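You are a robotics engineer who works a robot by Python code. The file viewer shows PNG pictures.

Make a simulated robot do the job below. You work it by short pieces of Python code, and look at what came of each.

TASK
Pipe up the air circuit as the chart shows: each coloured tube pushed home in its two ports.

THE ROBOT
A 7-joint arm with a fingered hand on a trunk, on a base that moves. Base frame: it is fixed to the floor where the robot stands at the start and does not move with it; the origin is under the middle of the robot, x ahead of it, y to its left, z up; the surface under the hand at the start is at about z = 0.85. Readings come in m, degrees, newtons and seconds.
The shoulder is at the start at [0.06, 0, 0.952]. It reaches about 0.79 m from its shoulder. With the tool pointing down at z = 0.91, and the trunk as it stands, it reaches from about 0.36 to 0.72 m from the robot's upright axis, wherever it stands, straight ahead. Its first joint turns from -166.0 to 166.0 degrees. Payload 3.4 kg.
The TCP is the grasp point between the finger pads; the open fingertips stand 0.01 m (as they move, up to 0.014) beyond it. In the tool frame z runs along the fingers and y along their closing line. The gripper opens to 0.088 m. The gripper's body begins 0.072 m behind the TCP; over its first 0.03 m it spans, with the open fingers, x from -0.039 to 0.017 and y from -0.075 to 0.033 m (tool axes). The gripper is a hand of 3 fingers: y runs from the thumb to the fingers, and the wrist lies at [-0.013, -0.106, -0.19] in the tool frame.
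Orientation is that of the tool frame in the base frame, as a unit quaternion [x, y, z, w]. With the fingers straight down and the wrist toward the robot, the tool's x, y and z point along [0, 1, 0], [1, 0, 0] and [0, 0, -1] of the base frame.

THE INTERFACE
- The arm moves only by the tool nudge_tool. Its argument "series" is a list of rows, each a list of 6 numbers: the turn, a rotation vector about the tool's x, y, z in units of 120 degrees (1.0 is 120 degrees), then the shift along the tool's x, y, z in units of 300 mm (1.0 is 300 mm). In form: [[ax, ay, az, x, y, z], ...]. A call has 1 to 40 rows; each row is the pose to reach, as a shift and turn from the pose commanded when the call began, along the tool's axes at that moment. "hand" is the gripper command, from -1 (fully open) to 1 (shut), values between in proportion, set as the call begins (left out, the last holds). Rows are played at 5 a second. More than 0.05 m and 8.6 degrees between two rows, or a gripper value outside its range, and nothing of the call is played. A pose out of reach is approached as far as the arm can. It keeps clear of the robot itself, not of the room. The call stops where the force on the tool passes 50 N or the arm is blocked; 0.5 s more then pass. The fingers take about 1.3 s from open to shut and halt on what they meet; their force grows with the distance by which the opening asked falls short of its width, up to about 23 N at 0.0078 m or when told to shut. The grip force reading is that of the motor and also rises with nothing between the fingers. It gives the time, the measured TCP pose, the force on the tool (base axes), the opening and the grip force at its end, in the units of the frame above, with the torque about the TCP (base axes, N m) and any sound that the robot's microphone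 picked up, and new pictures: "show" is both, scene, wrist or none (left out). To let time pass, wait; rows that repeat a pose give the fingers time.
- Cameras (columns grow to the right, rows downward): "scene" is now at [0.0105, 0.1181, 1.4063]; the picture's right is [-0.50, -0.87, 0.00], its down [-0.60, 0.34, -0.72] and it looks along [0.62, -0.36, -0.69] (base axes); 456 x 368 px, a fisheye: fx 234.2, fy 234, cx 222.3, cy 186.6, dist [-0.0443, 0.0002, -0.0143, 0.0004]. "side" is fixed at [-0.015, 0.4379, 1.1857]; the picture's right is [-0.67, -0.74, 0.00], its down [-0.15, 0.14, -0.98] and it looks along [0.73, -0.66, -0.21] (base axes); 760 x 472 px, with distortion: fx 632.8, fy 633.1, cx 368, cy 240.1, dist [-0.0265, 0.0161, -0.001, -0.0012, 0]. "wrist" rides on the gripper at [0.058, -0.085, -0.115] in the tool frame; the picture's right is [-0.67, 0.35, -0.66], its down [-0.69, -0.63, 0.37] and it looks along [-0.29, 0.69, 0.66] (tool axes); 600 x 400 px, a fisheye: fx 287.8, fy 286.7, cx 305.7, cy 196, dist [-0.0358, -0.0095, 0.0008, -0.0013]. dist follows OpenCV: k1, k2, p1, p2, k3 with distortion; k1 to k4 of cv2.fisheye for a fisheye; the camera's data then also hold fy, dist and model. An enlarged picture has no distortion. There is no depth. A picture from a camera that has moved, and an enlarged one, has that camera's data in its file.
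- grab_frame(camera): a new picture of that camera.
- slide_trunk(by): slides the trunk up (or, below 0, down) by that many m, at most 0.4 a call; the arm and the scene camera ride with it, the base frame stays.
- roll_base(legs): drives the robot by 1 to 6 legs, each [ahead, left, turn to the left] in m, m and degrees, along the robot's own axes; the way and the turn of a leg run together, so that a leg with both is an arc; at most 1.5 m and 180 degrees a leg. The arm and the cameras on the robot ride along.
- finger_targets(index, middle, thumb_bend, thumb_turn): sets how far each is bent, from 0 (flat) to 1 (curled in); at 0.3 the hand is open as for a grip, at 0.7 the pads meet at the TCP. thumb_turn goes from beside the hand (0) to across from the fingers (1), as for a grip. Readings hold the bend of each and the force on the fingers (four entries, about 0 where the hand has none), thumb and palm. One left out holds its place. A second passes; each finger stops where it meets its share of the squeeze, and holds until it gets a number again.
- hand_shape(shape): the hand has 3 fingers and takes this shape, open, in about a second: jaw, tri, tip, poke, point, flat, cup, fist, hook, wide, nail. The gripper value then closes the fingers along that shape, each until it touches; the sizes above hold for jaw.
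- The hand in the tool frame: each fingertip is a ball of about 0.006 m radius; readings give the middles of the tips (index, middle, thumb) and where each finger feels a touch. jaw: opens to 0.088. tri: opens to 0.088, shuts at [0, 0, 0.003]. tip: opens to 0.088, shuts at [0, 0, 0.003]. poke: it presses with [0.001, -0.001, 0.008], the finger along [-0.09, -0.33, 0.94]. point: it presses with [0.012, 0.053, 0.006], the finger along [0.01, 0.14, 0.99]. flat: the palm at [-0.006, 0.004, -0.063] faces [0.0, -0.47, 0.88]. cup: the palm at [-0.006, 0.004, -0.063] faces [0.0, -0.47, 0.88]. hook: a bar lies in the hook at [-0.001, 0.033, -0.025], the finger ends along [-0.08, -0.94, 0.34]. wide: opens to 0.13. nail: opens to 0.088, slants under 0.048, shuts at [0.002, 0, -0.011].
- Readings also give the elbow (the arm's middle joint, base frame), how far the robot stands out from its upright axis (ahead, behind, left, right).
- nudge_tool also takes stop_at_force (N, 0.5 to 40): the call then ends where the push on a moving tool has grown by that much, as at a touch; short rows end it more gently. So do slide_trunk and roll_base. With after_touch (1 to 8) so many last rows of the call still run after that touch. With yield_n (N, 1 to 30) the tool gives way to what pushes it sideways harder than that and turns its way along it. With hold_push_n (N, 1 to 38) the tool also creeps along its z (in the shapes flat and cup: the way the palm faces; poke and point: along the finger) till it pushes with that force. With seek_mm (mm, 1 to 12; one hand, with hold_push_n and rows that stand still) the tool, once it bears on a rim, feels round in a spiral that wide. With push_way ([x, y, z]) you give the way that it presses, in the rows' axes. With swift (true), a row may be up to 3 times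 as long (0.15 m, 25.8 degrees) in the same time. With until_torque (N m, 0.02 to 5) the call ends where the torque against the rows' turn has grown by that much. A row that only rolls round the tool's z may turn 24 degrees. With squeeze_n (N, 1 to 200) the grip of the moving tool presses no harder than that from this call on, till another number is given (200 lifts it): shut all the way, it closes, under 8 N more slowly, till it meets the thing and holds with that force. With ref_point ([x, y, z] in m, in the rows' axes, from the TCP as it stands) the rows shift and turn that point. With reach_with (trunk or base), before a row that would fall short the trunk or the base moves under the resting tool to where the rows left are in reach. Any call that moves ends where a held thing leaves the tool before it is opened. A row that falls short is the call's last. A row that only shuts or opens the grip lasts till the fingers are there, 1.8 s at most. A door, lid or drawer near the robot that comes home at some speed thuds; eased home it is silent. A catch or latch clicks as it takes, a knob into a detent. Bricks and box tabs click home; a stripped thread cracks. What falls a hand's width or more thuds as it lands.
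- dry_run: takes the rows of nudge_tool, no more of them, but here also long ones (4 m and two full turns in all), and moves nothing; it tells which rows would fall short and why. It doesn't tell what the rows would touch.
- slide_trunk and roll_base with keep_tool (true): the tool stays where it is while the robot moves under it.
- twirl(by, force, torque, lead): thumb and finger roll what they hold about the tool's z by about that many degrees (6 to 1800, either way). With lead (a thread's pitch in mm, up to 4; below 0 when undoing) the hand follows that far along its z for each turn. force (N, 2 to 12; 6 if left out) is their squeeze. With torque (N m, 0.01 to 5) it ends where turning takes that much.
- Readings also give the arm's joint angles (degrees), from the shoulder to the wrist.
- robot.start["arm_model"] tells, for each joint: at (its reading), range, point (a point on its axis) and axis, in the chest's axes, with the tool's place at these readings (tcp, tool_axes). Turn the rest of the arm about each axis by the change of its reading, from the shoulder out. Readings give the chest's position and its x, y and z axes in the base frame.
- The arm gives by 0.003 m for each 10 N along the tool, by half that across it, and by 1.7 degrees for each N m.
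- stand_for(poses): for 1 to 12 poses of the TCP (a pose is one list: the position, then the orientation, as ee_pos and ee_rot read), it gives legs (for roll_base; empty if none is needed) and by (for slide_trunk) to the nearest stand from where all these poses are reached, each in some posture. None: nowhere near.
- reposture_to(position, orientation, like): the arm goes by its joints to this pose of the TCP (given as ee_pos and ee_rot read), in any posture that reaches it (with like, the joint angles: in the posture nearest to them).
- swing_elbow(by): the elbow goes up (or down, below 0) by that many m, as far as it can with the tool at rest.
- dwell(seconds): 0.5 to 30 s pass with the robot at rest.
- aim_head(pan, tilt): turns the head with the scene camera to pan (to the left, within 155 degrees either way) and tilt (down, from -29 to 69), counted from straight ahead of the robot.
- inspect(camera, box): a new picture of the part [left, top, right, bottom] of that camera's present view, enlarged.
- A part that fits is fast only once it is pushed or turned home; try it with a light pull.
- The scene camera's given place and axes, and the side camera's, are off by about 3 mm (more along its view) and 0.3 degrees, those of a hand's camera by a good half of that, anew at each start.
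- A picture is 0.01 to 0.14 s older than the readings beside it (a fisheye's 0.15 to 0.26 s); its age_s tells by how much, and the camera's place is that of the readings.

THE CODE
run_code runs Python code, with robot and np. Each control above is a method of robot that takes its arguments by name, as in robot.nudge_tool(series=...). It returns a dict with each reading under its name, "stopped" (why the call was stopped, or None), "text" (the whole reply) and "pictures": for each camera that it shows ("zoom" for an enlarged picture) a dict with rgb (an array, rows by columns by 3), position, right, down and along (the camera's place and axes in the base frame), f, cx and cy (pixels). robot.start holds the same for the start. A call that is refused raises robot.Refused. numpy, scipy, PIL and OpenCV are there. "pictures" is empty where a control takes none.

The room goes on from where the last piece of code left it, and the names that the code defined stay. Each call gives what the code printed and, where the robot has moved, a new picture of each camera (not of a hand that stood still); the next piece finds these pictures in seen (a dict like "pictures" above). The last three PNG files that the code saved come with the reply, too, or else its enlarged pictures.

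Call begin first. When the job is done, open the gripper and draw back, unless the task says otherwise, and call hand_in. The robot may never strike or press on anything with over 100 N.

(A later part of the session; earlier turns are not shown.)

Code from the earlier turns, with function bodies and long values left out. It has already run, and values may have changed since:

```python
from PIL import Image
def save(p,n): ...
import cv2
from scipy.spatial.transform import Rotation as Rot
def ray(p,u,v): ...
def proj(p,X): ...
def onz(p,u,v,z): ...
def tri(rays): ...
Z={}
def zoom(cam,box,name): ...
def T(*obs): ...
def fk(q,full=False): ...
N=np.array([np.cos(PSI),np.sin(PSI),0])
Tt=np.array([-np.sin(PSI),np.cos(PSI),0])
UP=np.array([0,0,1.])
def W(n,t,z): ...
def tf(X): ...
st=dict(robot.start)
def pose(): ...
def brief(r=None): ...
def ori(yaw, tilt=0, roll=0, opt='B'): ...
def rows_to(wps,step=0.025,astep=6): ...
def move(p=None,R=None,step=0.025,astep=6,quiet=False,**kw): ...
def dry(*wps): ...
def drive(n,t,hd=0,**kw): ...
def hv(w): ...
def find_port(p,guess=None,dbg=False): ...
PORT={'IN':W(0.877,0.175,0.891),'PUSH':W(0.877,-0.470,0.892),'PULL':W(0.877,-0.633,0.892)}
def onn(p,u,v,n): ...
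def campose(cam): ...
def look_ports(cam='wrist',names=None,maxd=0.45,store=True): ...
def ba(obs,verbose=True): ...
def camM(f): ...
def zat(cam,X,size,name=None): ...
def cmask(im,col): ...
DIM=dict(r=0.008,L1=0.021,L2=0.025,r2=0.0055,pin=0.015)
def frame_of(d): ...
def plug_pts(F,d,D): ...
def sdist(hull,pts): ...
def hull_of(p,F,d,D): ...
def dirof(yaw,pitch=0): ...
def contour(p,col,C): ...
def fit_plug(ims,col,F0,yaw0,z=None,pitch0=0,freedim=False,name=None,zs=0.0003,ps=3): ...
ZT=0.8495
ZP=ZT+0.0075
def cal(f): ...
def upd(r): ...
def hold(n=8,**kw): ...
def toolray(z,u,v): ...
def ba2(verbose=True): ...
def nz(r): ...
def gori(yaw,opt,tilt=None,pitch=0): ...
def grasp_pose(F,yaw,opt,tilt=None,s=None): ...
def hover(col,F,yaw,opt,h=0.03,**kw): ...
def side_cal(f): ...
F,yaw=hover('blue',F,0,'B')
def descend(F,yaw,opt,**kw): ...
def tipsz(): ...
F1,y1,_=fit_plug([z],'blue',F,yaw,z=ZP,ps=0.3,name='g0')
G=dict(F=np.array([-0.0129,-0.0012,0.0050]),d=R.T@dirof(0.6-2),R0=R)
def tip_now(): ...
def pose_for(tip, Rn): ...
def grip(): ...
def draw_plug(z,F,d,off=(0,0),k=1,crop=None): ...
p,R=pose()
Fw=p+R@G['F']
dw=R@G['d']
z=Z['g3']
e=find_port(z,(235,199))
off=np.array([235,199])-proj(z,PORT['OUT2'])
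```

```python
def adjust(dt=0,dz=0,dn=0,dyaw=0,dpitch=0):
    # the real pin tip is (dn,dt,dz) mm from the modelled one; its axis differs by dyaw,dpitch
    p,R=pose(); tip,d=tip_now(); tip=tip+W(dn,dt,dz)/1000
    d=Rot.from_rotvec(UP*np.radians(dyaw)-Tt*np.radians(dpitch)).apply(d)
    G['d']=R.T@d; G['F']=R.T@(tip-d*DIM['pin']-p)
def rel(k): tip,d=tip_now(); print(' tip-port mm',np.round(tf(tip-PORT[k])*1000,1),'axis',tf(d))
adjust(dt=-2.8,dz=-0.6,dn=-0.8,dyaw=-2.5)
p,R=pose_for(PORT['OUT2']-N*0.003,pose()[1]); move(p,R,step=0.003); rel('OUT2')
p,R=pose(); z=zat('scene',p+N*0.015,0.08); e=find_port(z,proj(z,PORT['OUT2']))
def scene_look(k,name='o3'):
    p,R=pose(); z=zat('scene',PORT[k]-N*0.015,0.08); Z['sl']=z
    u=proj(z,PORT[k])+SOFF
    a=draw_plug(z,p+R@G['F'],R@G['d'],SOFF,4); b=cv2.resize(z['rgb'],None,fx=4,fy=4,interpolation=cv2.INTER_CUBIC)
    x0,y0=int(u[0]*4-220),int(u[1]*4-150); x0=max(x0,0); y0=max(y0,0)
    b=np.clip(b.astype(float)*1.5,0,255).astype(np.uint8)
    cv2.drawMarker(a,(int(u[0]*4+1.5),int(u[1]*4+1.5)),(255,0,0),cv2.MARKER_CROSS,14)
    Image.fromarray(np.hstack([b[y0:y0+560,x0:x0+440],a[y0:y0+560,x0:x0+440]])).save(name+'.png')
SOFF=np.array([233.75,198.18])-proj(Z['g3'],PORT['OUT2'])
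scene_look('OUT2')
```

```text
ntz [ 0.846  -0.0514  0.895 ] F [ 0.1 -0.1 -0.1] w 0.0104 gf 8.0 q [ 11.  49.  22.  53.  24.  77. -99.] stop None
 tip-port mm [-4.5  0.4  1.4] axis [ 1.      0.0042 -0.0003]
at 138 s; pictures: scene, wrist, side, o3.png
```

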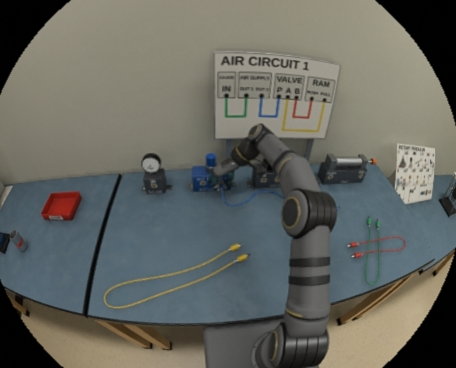

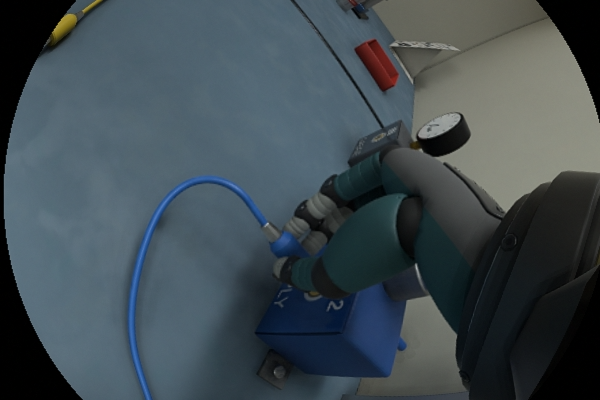

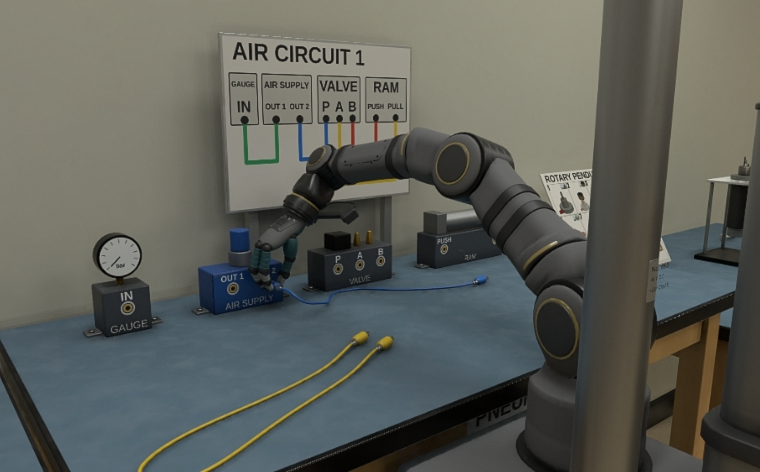

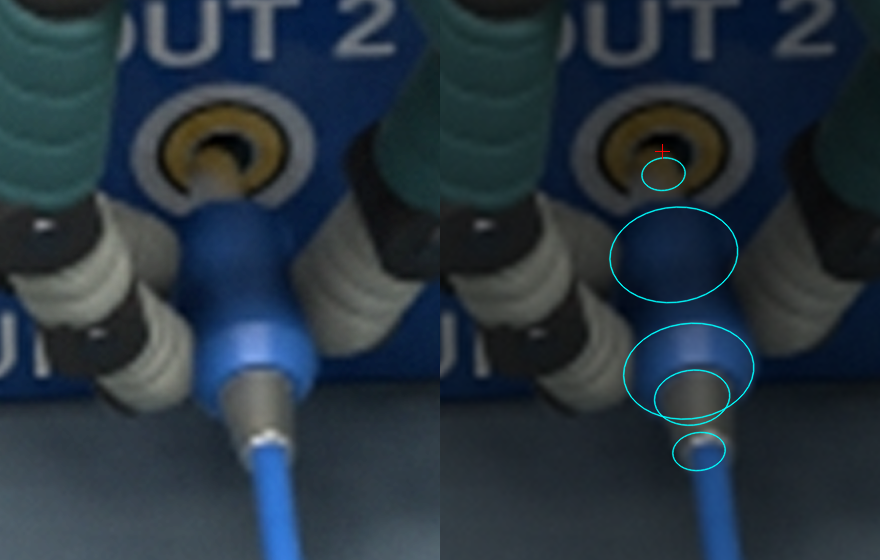

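```python
adjust(dt=1.0,dyaw=1.5)
p,R=pose_for(PORT['OUT2']-N*0.003,pose()[1])
p2=p+N*0.012
rows=rows_to([(p,R),(p2,R)],step=0.001); r=upd(robot.nudge_tool(series=rows,stop_at_force=4)); brief(); rel('OUT2'); grip()
scene_look('OUT2'); p,R=pose(); zat('wrist',p,0.06,'g1');
```

```text
ntz [ 0.8547 -0.0534  0.8929] F [-1.2  0.3  0. ] w 0.0098 gf 7.9 q [ 11.  51.  21.  50.  24.  77. -97.] stop stopped in row 12: the force on the tool changed by as much as was asked; the commanded pose now lies on the row's line, as far along as the tool got
 tip-port mm [ 4.2 -1.3 -0.8] axis [ 1.      0.0043 -0.0029]
 w 0.0098 tips [[0.005, 0.0097, 0.0034], [-0.0096, 0.0096, 0.0029], [0.0002, -0.0131, 0.0035]] touch [[0.0058, 0.0065, 0.0027], [-0.0094, 0.0055, 0.0038], [-0.0001, -0.0073, 0.0034]] ff [4.6, 3.9, 0.0, 0.1, 7.5, 0.1]
at 141 s; pictures: scene, wrist, side, o3.png, g1.png
```

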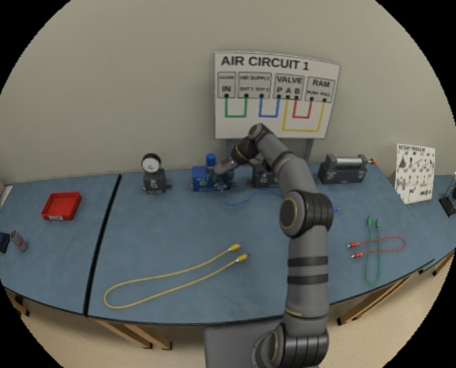

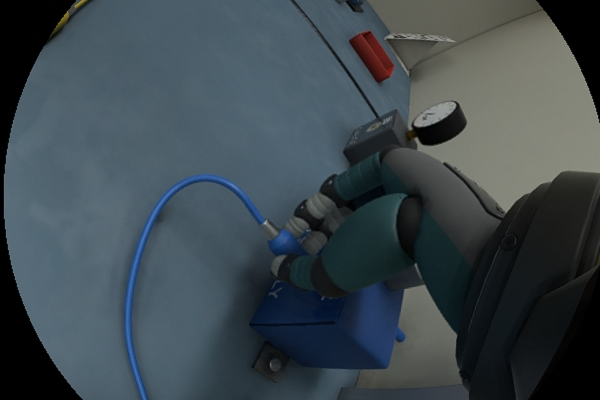

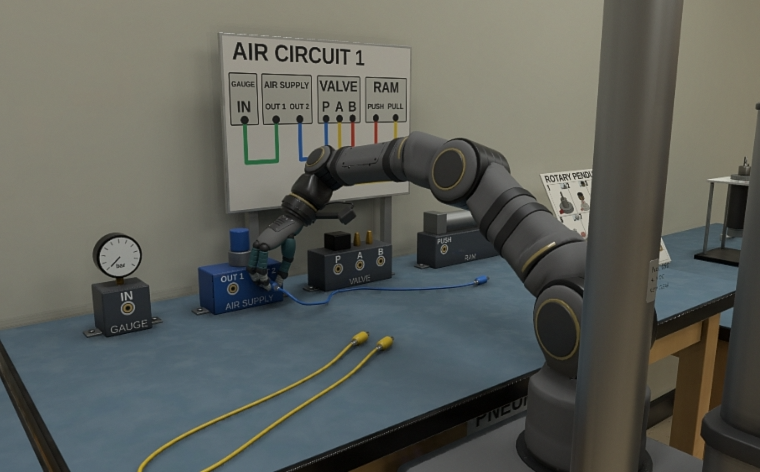

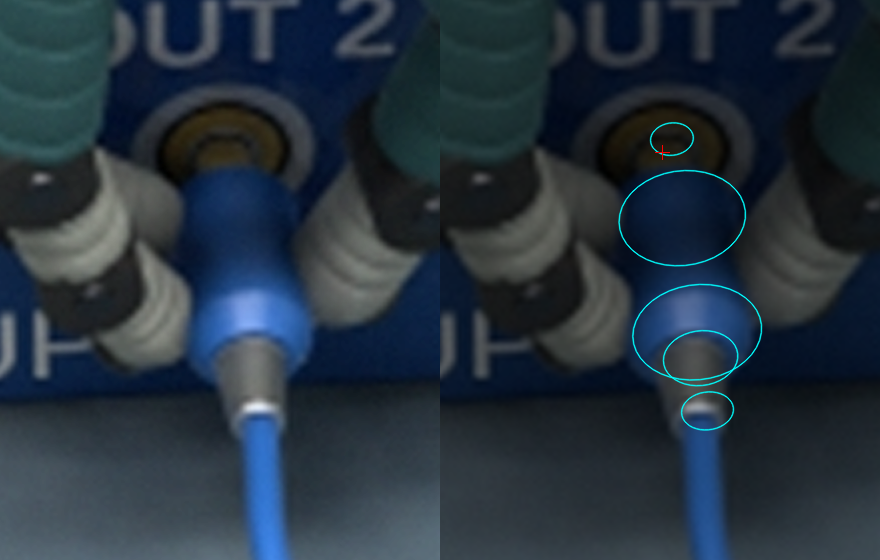

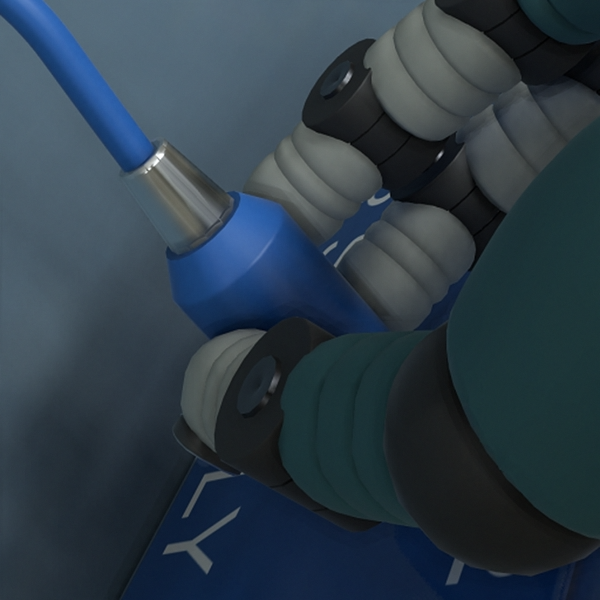

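```python
def push(d,f=None,step=0.001,extra=0,**kw):
    p,R=pose(); v=R.T@(N*d if np.isscalar(d) else d); k=max(1,int(np.ceil(np.linalg.norm(v)/step)))
    rows=[[0,0,0]+[float(c) for c in v*(i+1)/k/0.3] for i in range(k)]; rows+= [rows[-1]]*extra
    if f: kw['stop_at_force']=f
    r=upd(robot.nudge_tool(series=rows,**kw)); brief(); return r
hold(3,hand=1,squeeze_n=14)
for i in range(4):
    r=push(0.003,10,extra=2); rel('OUT2'); grip()
    if r['stopped'] or abs(np.dot(st['contact_force'],N))>12: break
print(r['text'])
scene_look('OUT2'); p,R=pose(); zat('wrist',p,0.06,'g1');
```

```text
ntz [ 0.8547 -0.0537  0.8929] F [-1.8  0.3 -0.7] w 0.0099 gf 14.4 q [ 11.  51.  21.  50.  24.  77. -97.] stop None
 tips [[0.005, 0.0097, 0.0034], [-0.0079, 0.0102, 0.003], [-0.0001, -0.0119, 0.0012]] touch [[0.0054, 0.0057, 0.0028], [-0.0071, 0.0063, 0.0038], [-0.0004, -0.0089, 0.0034]] ff [7.5, 5.9, 0.1, 0.1, 12.9, 0.0]
ntz [ 0.8577 -0.0528  0.8934] F [-3.6  1.3  1.4] w 0.0093 gf 13.7 q [ 10.  52.  21.  48.  24.  78. -97.] stop None
 tip-port mm [ 7.2 -0.8 -0.3] axis [ 1.      0.0044 -0.0049]
 w 0.0093 tips [[0.005, 0.0097, 0.0034], [-0.0079, 0.0102, 0.003], [-0.0001, -0.0119, 0.0012]] touch [[0.0051, 0.0054, 0.0028], [-0.0082, 0.0061, 0.0041], [-0.0005, -0.0081, 0.0027]] ff [7.7, 5.6, 0.0, 0.0, 13.2, 0.0]
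ntz [ 0.859  -0.0524  0.8932] F [-4.7  0.5  2. ] w 0.0093 gf 14.3 q [ 10.  53.  21.  47.  24.  78. -97.] stop None
 tip-port mm [ 8.5 -0.3 -0.5] axis [ 1.      0.0044 -0.0049]
 w 0.0093 tips [[0.005, 0.0097, 0.0034], [-0.0079, 0.0102, 0.003], [-0.0001, -0.0119, 0.0012]] touch [[0.0052, 0.0067, 0.0026], [-0.0082, 0.0057, 0.0043], [-0.0003, -0.0076, 0.0035]] ff [8.0, 5.9, 0.1, 0.0, 13.3, 0.0]
ntz [ 0.8617 -0.0523  0.894 ] F [-10.4   0.5  -0.7] w 0.0093 gf 13.7 q [  9.  54.  21.  44.  24.  80. -96.] stop None
 tip-port mm [11.2 -0.2  0.3] axis [ 1.      0.0044 -0.0049]
 w 0.0093 tips [[0.005, 0.0097, 0.0034], [-0.008, 0.0098, 0.0034], [0.0012, -0.0119, 0.0017]] touch [[0.0047, 0.0063, 0.002], [-0.0081, 0.0059, 0.0042], [0.0011, -0.0077, 0.0032]] ff [8.6, 5.4, 0.0, 0.0, 13.0, 0.1]
ntz [ 0.8629 -0.0526  0.8944] F [-12.    1.6   1. ] w 0.0105 gf 14.3 q [  9.  55.  21.  43.  23.  80. -96.] stop None
 tip-port mm [12.5 -0.4  0.7] axis [ 1.      0.0084 -0.0048]
 w 0.0105 tips [[0.005, 0.0097, 0.0034], [-0.0103, 0.0086, 0.0025], [0.0018, -0.0114, 0.0019]] touch [[0.0054, 0.0072, 0.0032], [-0.0088, 0.0054, 0.0039], [0.0008, -0.0077, 0.0031]] ff [8.1, 6.9, 0.1, 0.0, 13.2, 0.0]
time: 147.3
ee_pos: [0.8553, -0.1261, 0.8944]
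ee_rot: [0.014, 0.998, 0.024, 0.051]
contact_force: [-11.8, 2.6, 1.0]
mean force: [-11.36, 2.97, 1.15]
moment: [0.03, 0.03, 0.02]
grip_width: 0.0105
grip_force: 14.3
shape: jaw
bend: [0.67, 0.67, 0.65, 1.0]
finger forces: [8.1, 6.9, 0.1, 0.0, 13.2, 0.0]
fingertips: [[0.005, 0.0097, 0.0034], [-0.0103, 0.0086, 0.0025], [0.0018, -0.0114, 0.0019]]
touch: [[0.0054, 0.0072, 0.0032], [-0.0088, 0.0054, 0.0039], [0.0008, -0.0077, 0.0031]]
joint angles: [9.2, 54.9, 20.8, 42.8, 23.4, 80.1, -95.9]
elbow: [0.5334, -0.2315, 1.0775]
joints allow a turn about the tool's z of: [180.0, 0.0]
trunk travel left (down, up): [-0.425, 0.165]
robot x, y, heading: [0.2456, -0.1816, -4.7]
stands out: [0.64, 0.265, 0.269, 0.245]
chest position: [0.2457, -0.1824, 0.9518]
chest axes: [[0.9963, -0.0856, 0.0014], [0.0856, 0.9963, -0.0007], [-0.0013, 0.0008, 1.0]]
head pan, tilt: [-4.9, 41.9]
at 147 s; pictures: scene, wrist, side, o3.png, g1.png
```

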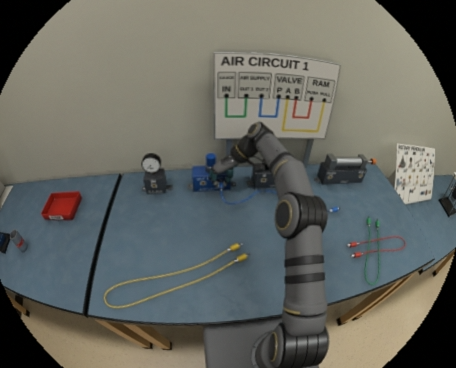

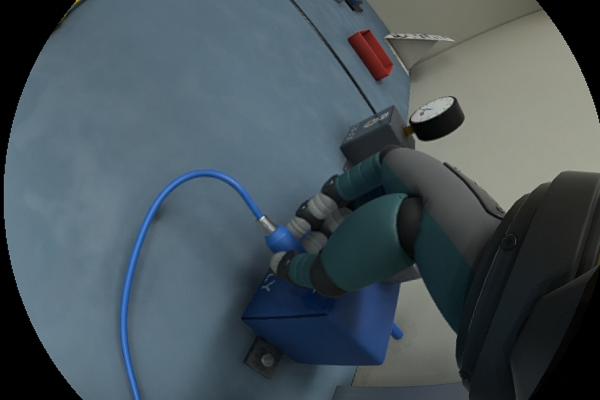

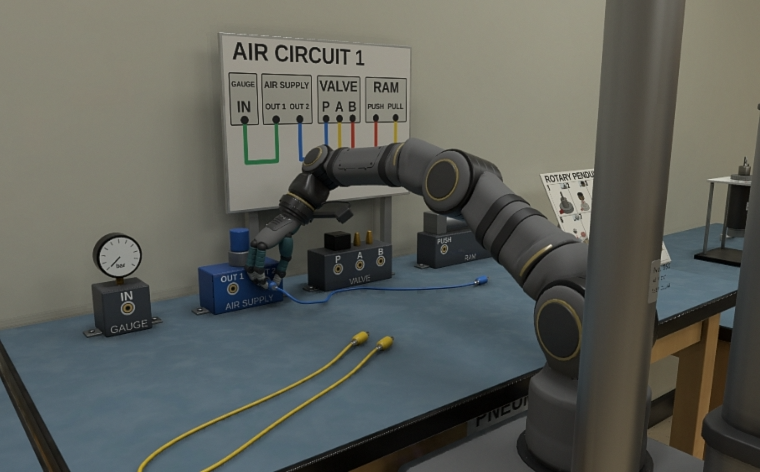

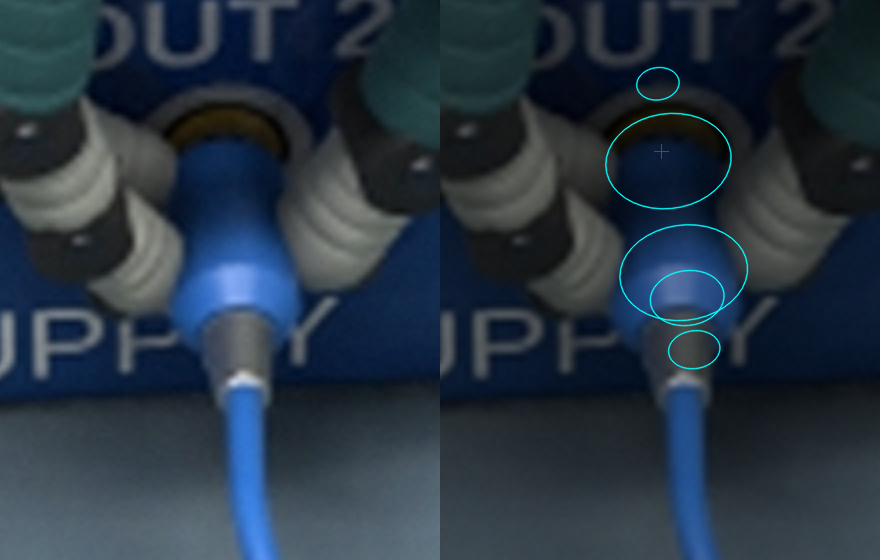

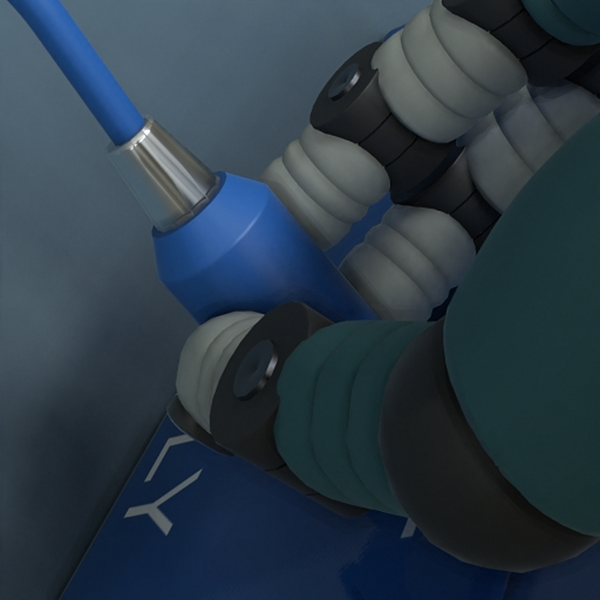

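```python
push(-0.002)
hold(6,hand=hv(0.028))
p,R=pose(); move(p-N*0.012+UP*0.002,None,step=0.004); p,R=pose(); move(p+UP*0.04-N*0.01,None,step=0.01)
zat('side',PORT['OUT2']-N*0.015,0.09,'g2'); zat('wrist',PORT['OUT2']-N*0.015,0.07,'g1');
```

```text
ntz [ 0.8628 -0.053   0.8946] F [-7.9  0.2  2.3] w 0.0099 gf 13.9 q [  9.  54.  21.  44.  24.  80. -96.] stop None
ntz [ 0.8625 -0.0533  0.8924] F [-0.1 -0.3 -0.1] w 0.0278 gf 0.1 q [  9.  54.  21.  44.  24.  80. -96.] stop None
 tips [[0.0053, 0.0201, 0.0027], [-0.0094, 0.0209, 0.0049], [0.0001, -0.0203, 0.0037]] touch None ff [0.0, 0.0, 0.0, 0.0, 0.0, 0.1]
ntz [ 0.8533 -0.0532  0.8939] F [0.2 0.1 0.6] w 0.0278 gf 0.1 q [ 11.  51.  21.  50.  24.  77. -97.] stop None
ntz [ 0.8425 -0.0527  0.9361] F [-0.5  0.5  0.7] w 0.0278 gf 0.0 q [ 11.  47.  22.  49.  24.  81. -94.] stop None
at 154 s; pictures: scene, wrist, side, g2.png, g1.png
```

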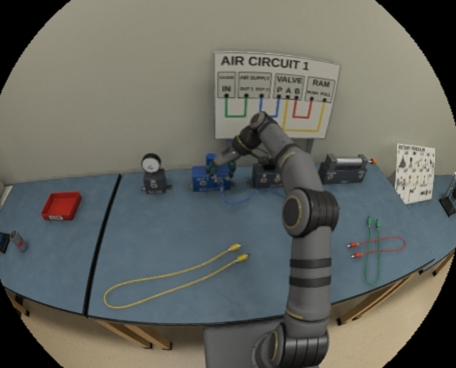

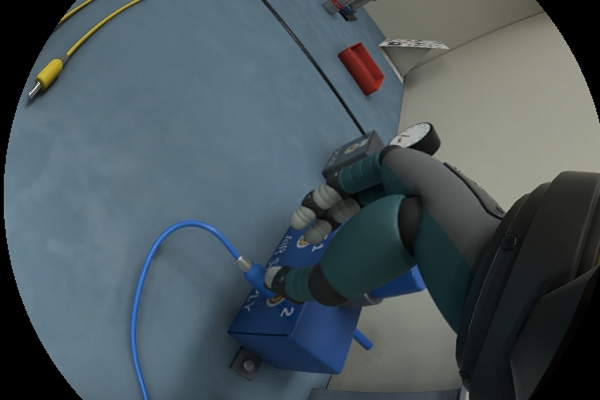

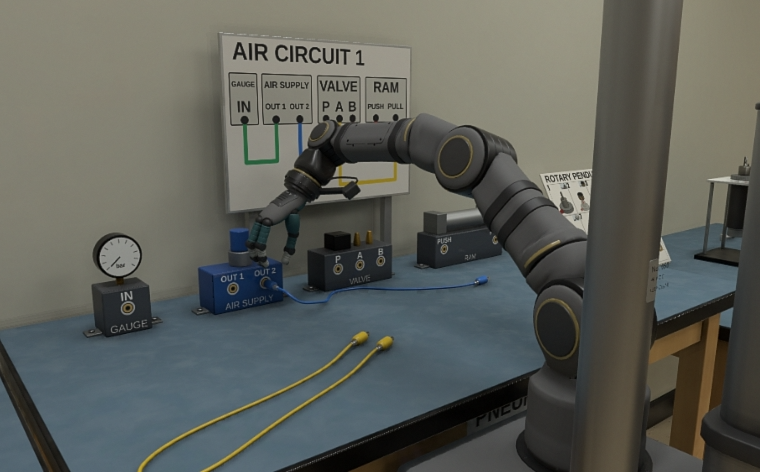

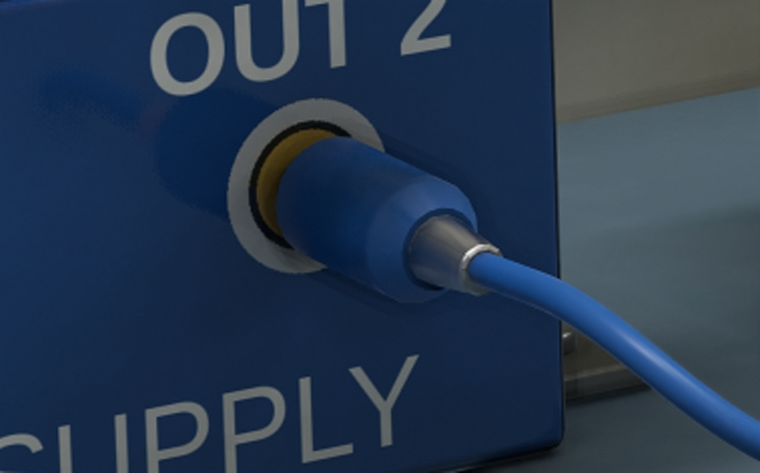

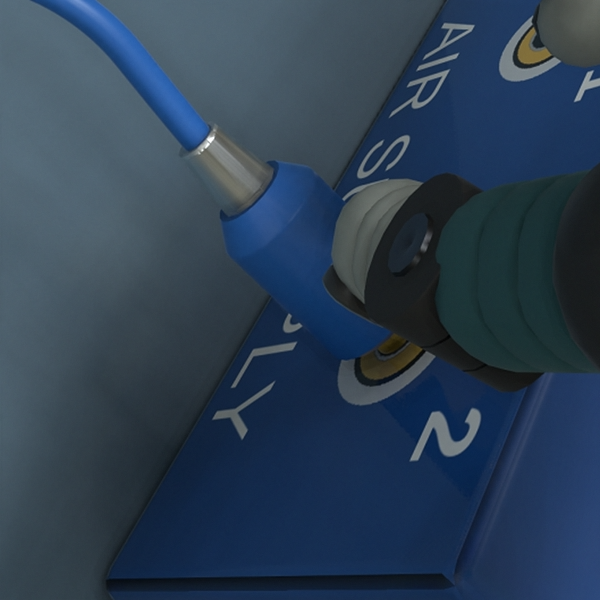

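```python
def gap_side(k,z,uv):
    # distance of the cone's end from the face, along the port axis
    z=side_cal(z); s=np.linspace(0.02,0.06,401); u=proj(z,PORT[k]-np.outer(s,N)); i=np.argmin(np.linalg.norm(u-uv,axis=1)); print('cone end',s[i],'miss px',u[i]-uv,'port px',proj(z,PORT[k])); return s[i]
gap_side('OUT2',Z['g2'],(481,268))
p,R=pose(); move(p-N*0.01,None)
upd(robot.hand_shape(shape='tip')); hold(5,hand=hv(0.03))
def behind(k,s,opt='B',tilt=8):
    R=ori(0,tilt,opt=opt); return PORT[k]-N*s-R@np.array([0,-0.0005,0.003]),R
p,R=behind('OUT2',0.0365); move(p+UP*0.03,R); move(p,R,step=0.005,stop_at_force=3)
zat('side',PORT['OUT2']-N*0.025,0.09,'g2'); zat('wrist',PORT['OUT2']-N*0.025,0.07,'g1');
```

```text
cone end 0.0421 miss px [ 1.268  -2.7093] port px [307.8116 185.3538]
ntz [ 0.8338 -0.0531  0.935 ] F [ 0.  -0.2  0.1] w 0.0278 gf 0.0 q [ 12.  44.  22.  55.  25.  79. -95.] stop None
ntz [ 0.8337 -0.0531  0.9351] F [-0.4  0.1 -0.6] w 0.029 gf 0.1 q [ 12.  44.  22.  55.  25.  79. -95.] stop None
 tips [[0.0006, 0.0215, 0.0043], [-0.0081, -0.0033, -0.0404], [0.0002, -0.0227, 0.0018]] touch None ff [0.0, 0.0, 0.0, 0.0, 0.0, 0.0]
ntz [ 0.841  -0.054   0.9227] F [-0.3 -0.3  0.1] w 0.029 gf 0.1 q [ 12.  41.  21.  60.  24.  72. -95.] stop None
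ntz [ 0.8411 -0.0537  0.8905] F [ 0.8  0.5 -1. ] w 0.029 gf 0.0 q [ 13.  42.  22.  64.  24.  68. -98.] stop None
at 161 s; pictures: scene, wrist, side, g2.png, g1.png
```

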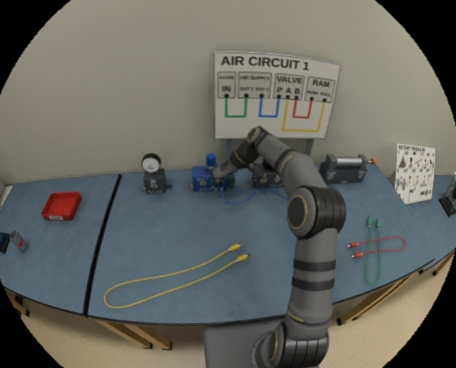

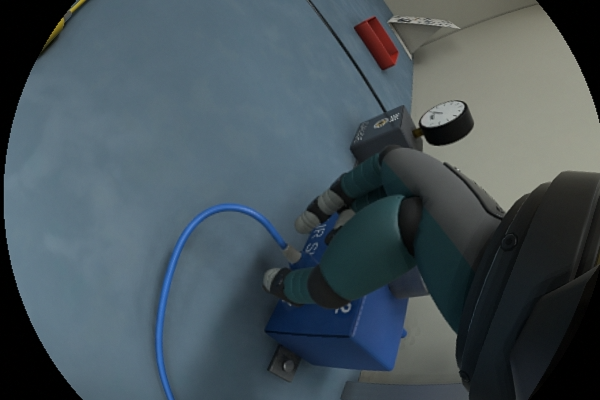

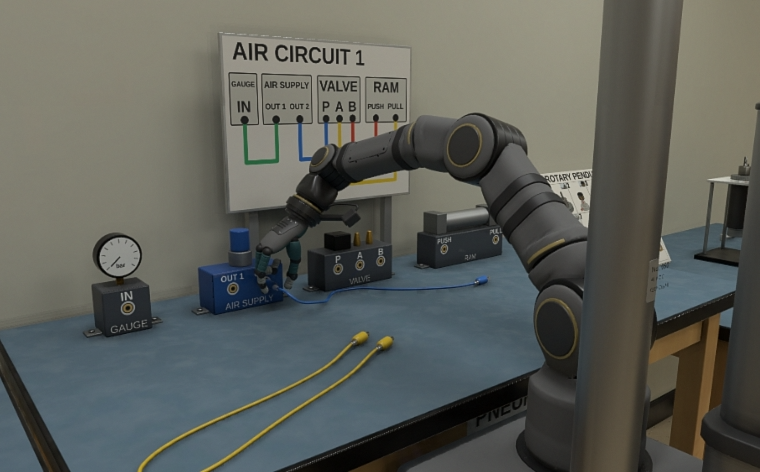

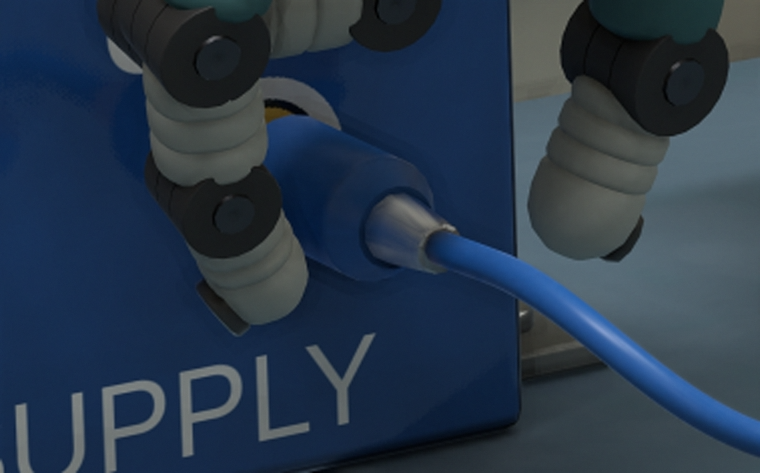

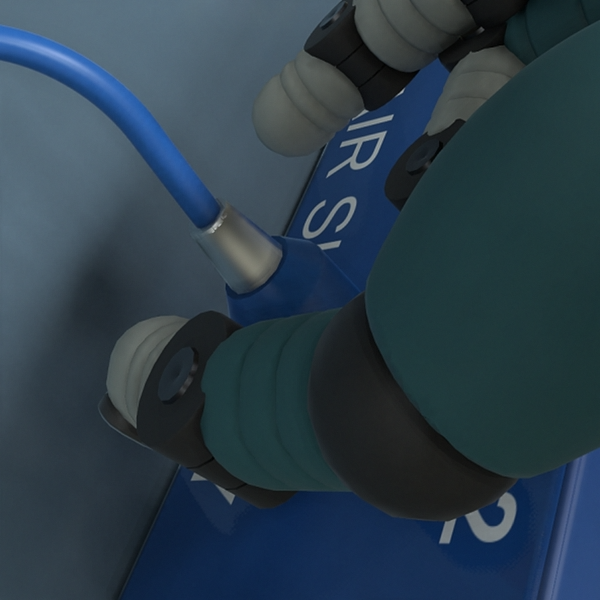

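```python
p,R=behind('OUT2',0.0385); p[2]-=0.0003; move(p,R,step=0.002)
hold(8,hand=1,squeeze_n=14)
zat('wrist',PORT['OUT2']-N*0.025,0.07,'g0')
for i in range(8):
    r=push(0.0025,extra=1); grip()
    if r['stopped'] or abs(np.dot(st['contact_force'],N))>17: break
zat('side',PORT['OUT2']-N*0.025,0.09,'g2'); zat('wrist',PORT['OUT2']-N*0.025,0.07,'g1');
```

```text
ntz [ 0.839  -0.0531  0.8935] F [0.3 0.1 0. ] w 0.029 gf 0.0 q [ 12.  42.  21.  64.  24.  69. -97.] stop None
ntz [ 0.8386 -0.0527  0.8936] F [-0.3  0.7  1.4] w 0.0 gf 13.8 q [ 12.  42.  21.  64.  24.  69. -97.] stop None
 tips [[0.0011, 0.0038, 0.0026], [-0.0078, -0.0027, -0.0484], [0.0001, -0.01, 0.0033]] touch [[0.001, -0.0005, 0.0039], None, [-0.0008, -0.0061, 0.0027]] ff [11.1, 0.0, 0.1, 0.0, 9.6, 0.0]
ntz [ 0.8392 -0.0526  0.8937] F [-5.9 -0.5  1.1] w 0.0 gf 14.3 q [ 12.  42.  21.  63.  24.  69. -97.] stop None
 w 0.0 tips [[0.0011, 0.0038, 0.0026], [-0.0081, -0.002, -0.0493], [0.0001, -0.01, 0.0033]] touch [[0.0012, -0.0001, 0.004], None, [0.0, -0.0063, 0.0043]] ff [11.4, 0.0, 0.0, 0.1, 10.6, 0.1]
ntz [ 0.8391 -0.0523  0.8942] F [-10.2   1.1   2.1] w 0.0 gf 13.6 q [ 12.  43.  21.  62.  24.  69. -97.] stop None
 w 0.0 tips [[0.0011, 0.0038, 0.0026], [-0.0081, -0.002, -0.0493], [0.0001, -0.01, 0.0033]] touch [[0.001, -0.0002, 0.004], None, [0.0006, -0.0067, 0.0046]] ff [13.1, 0.0, 0.0, 0.0, 11.4, 0.0]
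ntz [ 0.8419 -0.0518  0.8936] F [-15.5   0.2   1. ] w 0.0 gf 13.9 q [ 12.  44.  21.  61.  23.  70. -96.] stop None
 w 0.0 tips [[0.0021, 0.0033, 0.0026], [-0.0081, -0.002, -0.0493], [0.0007, -0.0101, 0.0029]] touch [[0.0015, 0.0001, 0.0039], None, [0.001, -0.0068, 0.0037]] ff [13.1, 0.0, 0.1, 0.0, 11.5, 0.1]
ntz [ 0.843  -0.0511  0.8948] F [-15.6   1.7   1.2] w 0.0 gf 13.4 q [ 11.  44.  21.  60.  23.  70. -96.] stop None
 w 0.0 tips [[0.0021, 0.0033, 0.0026], [-0.0081, -0.002, -0.0493], [0.0038, -0.0099, 0.0029]] touch [[0.0001, -0.0003, 0.0035], None, [0.0023, -0.0072, 0.0047]] ff [14.1, 0.1, 0.1, 0.0, 10.5, 0.0]
ntz [ 0.8471 -0.0497  0.8979] F [-10.6   0.7   7.9] w 0.0 gf 10.3 q [ 11.  45.  21.  58.  23.  71. -96.] stop None
 w 0.0 tips [[0.0028, 0.0009, 0.0041], [-0.0078, -0.003, -0.0465], [0.0043, -0.0043, 0.002]] touch [[0.0012, 0.002, 0.0073], None, [0.0028, -0.005, 0.0068]] ff [11.6, 0.0, 0.0, 0.0, 12.7, 0.1]
ntz [ 0.8479 -0.0501  0.8975] F [-18.3   2.7   7.9] w 0.0 gf 13.5 q [ 10.  46.  21.  57.  23.  72. -95.] stop None
 w 0.0 tips [[0.0028, 0.0009, 0.0041], [-0.0087, -0.002, -0.0479], [0.0051, -0.0062, 0.0028]] touch [[-0.0008, 0.0019, 0.0079], None, [0.0021, -0.0058, 0.0088]] ff [22.1, 0.0, 0.0, 0.0, 18.1, 0.1]
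at 170 s; pictures: scene, wrist, side, g0.png, g2.png, g1.png
```

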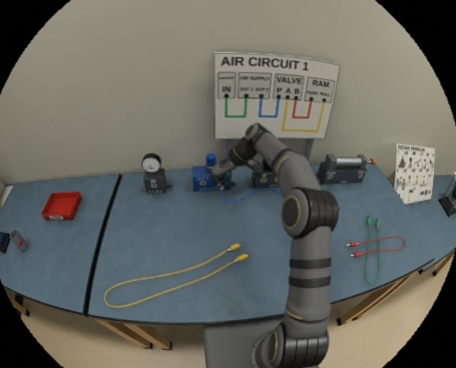

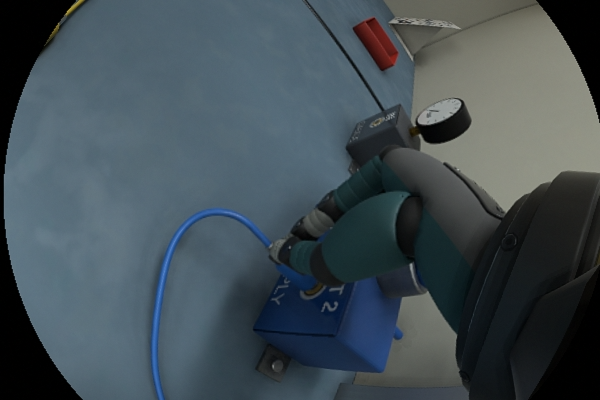

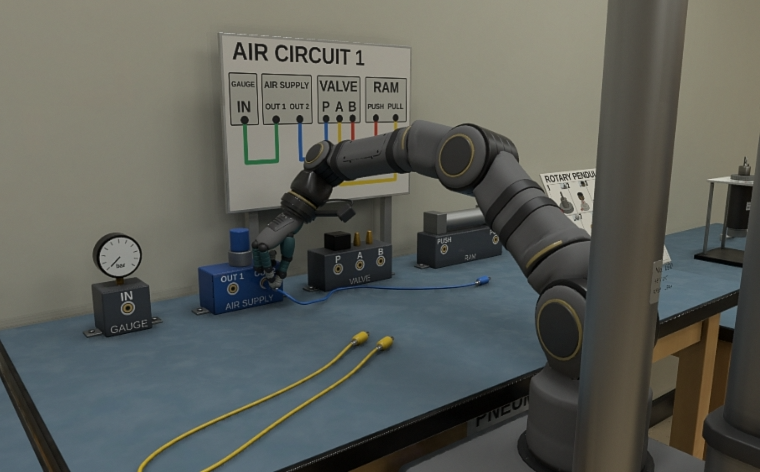

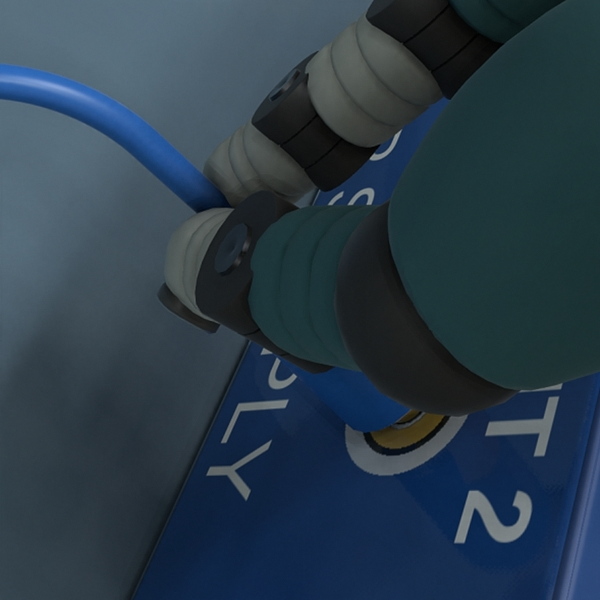

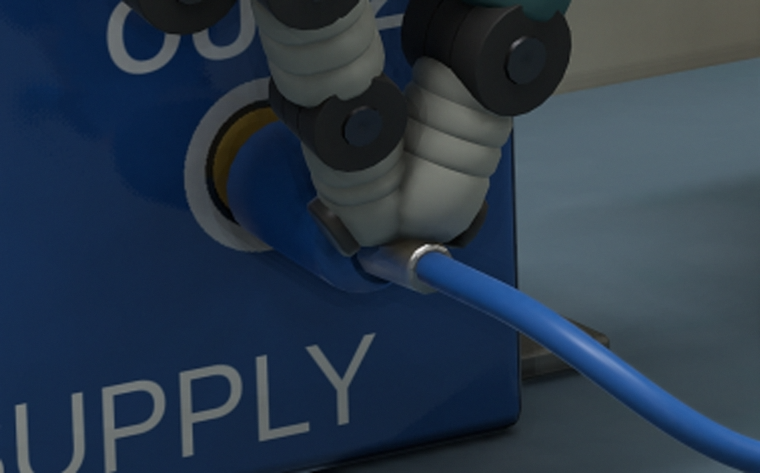

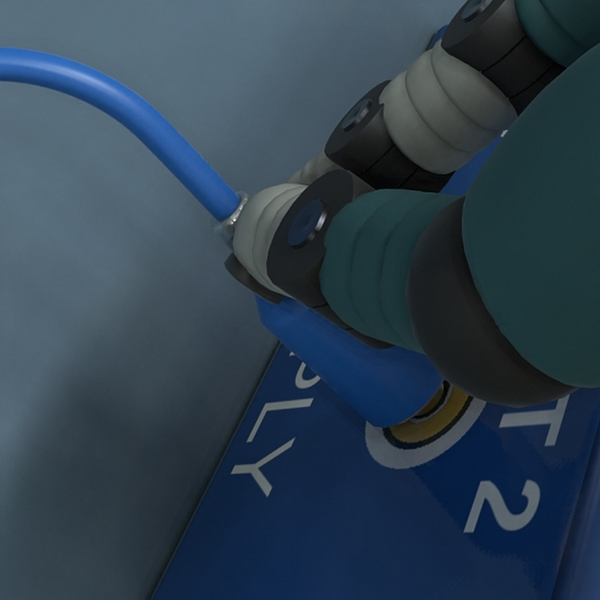

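```python
push(-0.010,step=0.002)
hold(6,hand=hv(0.03))
p,R=pose(); move(p+UP*0.05-N*0.03,None,step=0.01)
z=zat('side',PORT['OUT2']-N*0.015,0.09,'g2')
move(W(0.78,-0.10,0.95),ori(-90,0)); move(W(0.82,-0.12,0.95),ori(-130,0))
zat('wrist',PORT['OUT2']-N*0.015,0.07,'g1');
```

```text
ntz [ 0.8441 -0.0525  0.8962] F [-1.7  0.7  6.8] w 0.0 gf 5.1 q [ 12.  44.  21.  61.  23.  70. -96.] stop None
ntz [ 0.8437 -0.0507  0.897 ] F [ 0.  -0.4 -0.3] w 0.0307 gf 0.0 q [ 12.  44.  21.  61.  23.  70. -96.] stop None
 tips [[-0.0003, 0.0213, 0.0029], [-0.007, -0.0035, -0.0403], [-0.0005, -0.0219, 0.0031]] touch None ff [0.0, 0.0, 0.0, 0.0, 0.1, 0.0]
ntz [ 0.8144 -0.0515  0.9426] F [ 0.5 -0.2 -0.1] w 0.0307 gf 0.1 q [ 14.  34.  23.  68.  25.  72. -95.] stop None
ntz [ 0.78   -0.1005  0.9511] F [0.1 0.2 0.1] w 0.0307 gf 0.2 q [  0.   4.   8. 106.  -9.  34.  13.] stop None
ntz [ 0.8203 -0.1189  0.948 ] F [ 0.   0.  -0.1] w 0.0307 gf 0.0 q [-11.  18.   2.  88. -36.  56.  69.] stop None
at 183 s; pictures: scene, wrist, side, g2.png, g1.png
```

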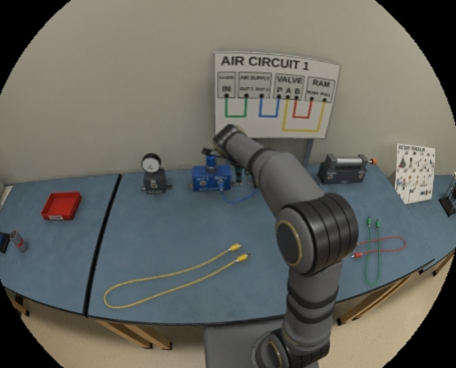

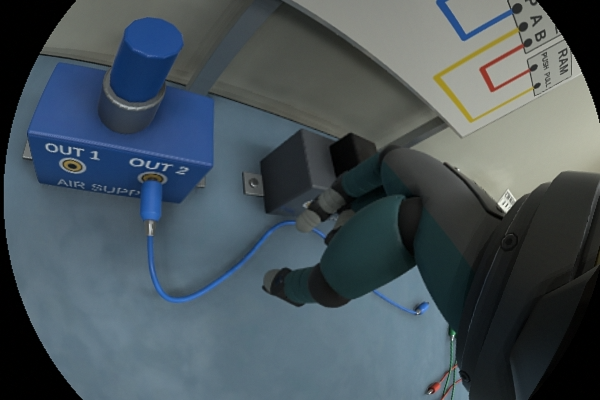

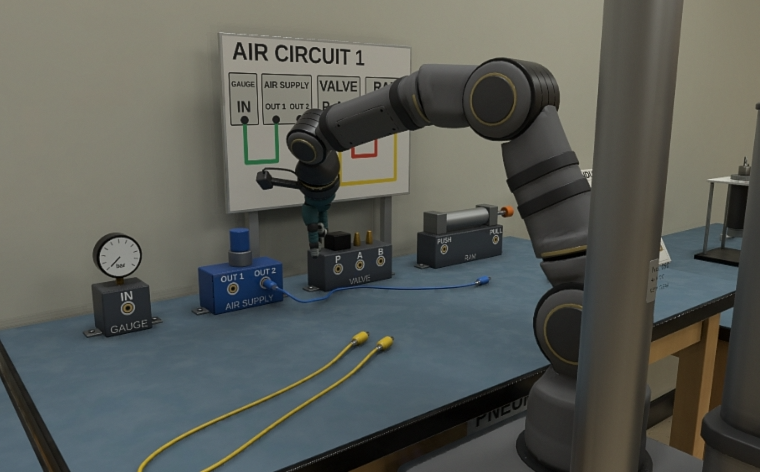

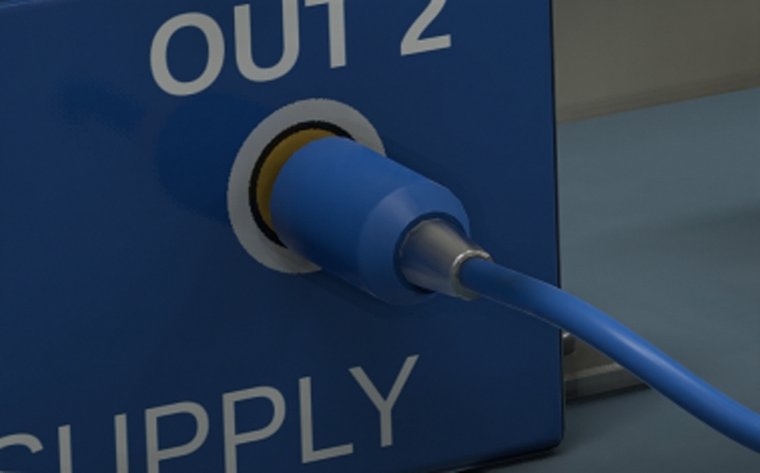

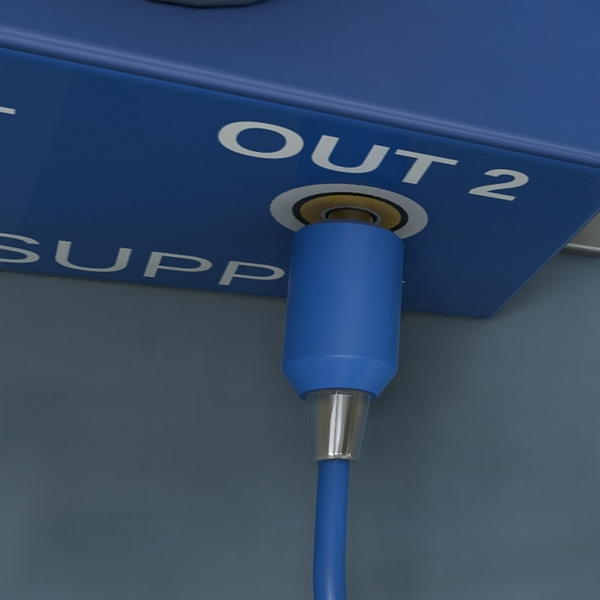

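```python
z=Z['g1']; zp=PORT['OUT2'][2]
P0=onz(z,350,216,zp); print('port',tf(P0))
for nm,uv,dz in [('front top',(348,222),0.0065),('cyl end top',(341,357),0.0073),('taper end top',(339,388),0.005),('cone end top',(334,458),0.0028),('cone end side',(333,460),0)]:
    print(nm,np.round(tf(onz(z,*uv,zp+dz)-P0)*1000,1))
gap_side('OUT2',Z['g2'],(470,274))
```

```text
port [ 0.8772 -0.0531  0.8893]
front top [-4.3  1.6  6.5]
cyl end top [-26.1   1.6   7.3]
taper end top [-30.    1.1   5. ]
cone end top [-39.6   0.7   2.8]
cone end side [-39.1   0.3   0. ]
cone end 0.040499999999999994 miss px [  5.4376 -11.8391] port px [307.8116 185.3538]
at 183 s; pictures: none, as the robot has not moved
```

```python
DIM['pin']=0.0135
move(W(0.79,-0.10,0.96),ori(-80,10))
move(W(0.80,-0.054,0.95),ori(0,30))
upd(robot.hand_shape(shape='tri')); hold(5,hand=hv(0.03))
p,R=behind('OUT2',0.021,tilt=50); print(dry((p+UP*0.03,R),(p,R)))
move(p+UP*0.035-N*0.01,R); move(p,R,step=0.004,stop_at_force=3)
zat('side',PORT['OUT2']-N*0.025,0.09,'g2'); zat('wrist',PORT['OUT2']-N*0.025,0.07,'g1');
```

```text
ntz [ 0.7901 -0.1023  0.9606] F [ 0.1 -0.1 -0.3] w 0.0307 gf 0.1 q [ -0.   5.  10. 102. -15.  37.   5.] stop None
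ntz [ 0.7986 -0.0533  0.9513] F [ 1.1 -0.4  0.4] w 0.0307 gf 0.0 q [  17.   13.   20.   98.   44.   49. -123.] stop None
ntz [ 0.7985 -0.0534  0.9511] F [ 0.2  0.8 -1.2] w 0.0307 gf 0.0 q [  17.   13.   20.   98.   44.   49. -123.] stop None
 tips [[0.0071, 0.0214, 0.0034], [-0.0066, 0.0208, 0.0038], [0.0001, -0.0211, 0.0021]] touch None ff [0.1, 0.1, 0.0, 0.1, 0.1, 0.1]
every row is in reach
fingertips at the last pose, as now bent (base frame): [[0.847, -0.104, 0.884], [0.856, -0.105, 0.894], [0.848, -0.148, 0.89]]
ntz [ 0.8457 -0.0526  0.926 ] F [0.2 0.6 0.6] w 0.0307 gf 0.2 q [  24.   18.   27.  106.   71.   32. -164.] stop None
ntz [ 0.8545 -0.0534  0.8923] F [ 0.4 -0.3 -0.3] w 0.0307 gf 0.1 q [  24.   24.   28.  105.   76.   29. -172.] stop None
at 196 s; pictures: scene, wrist, side, g2.png, g1.png
```

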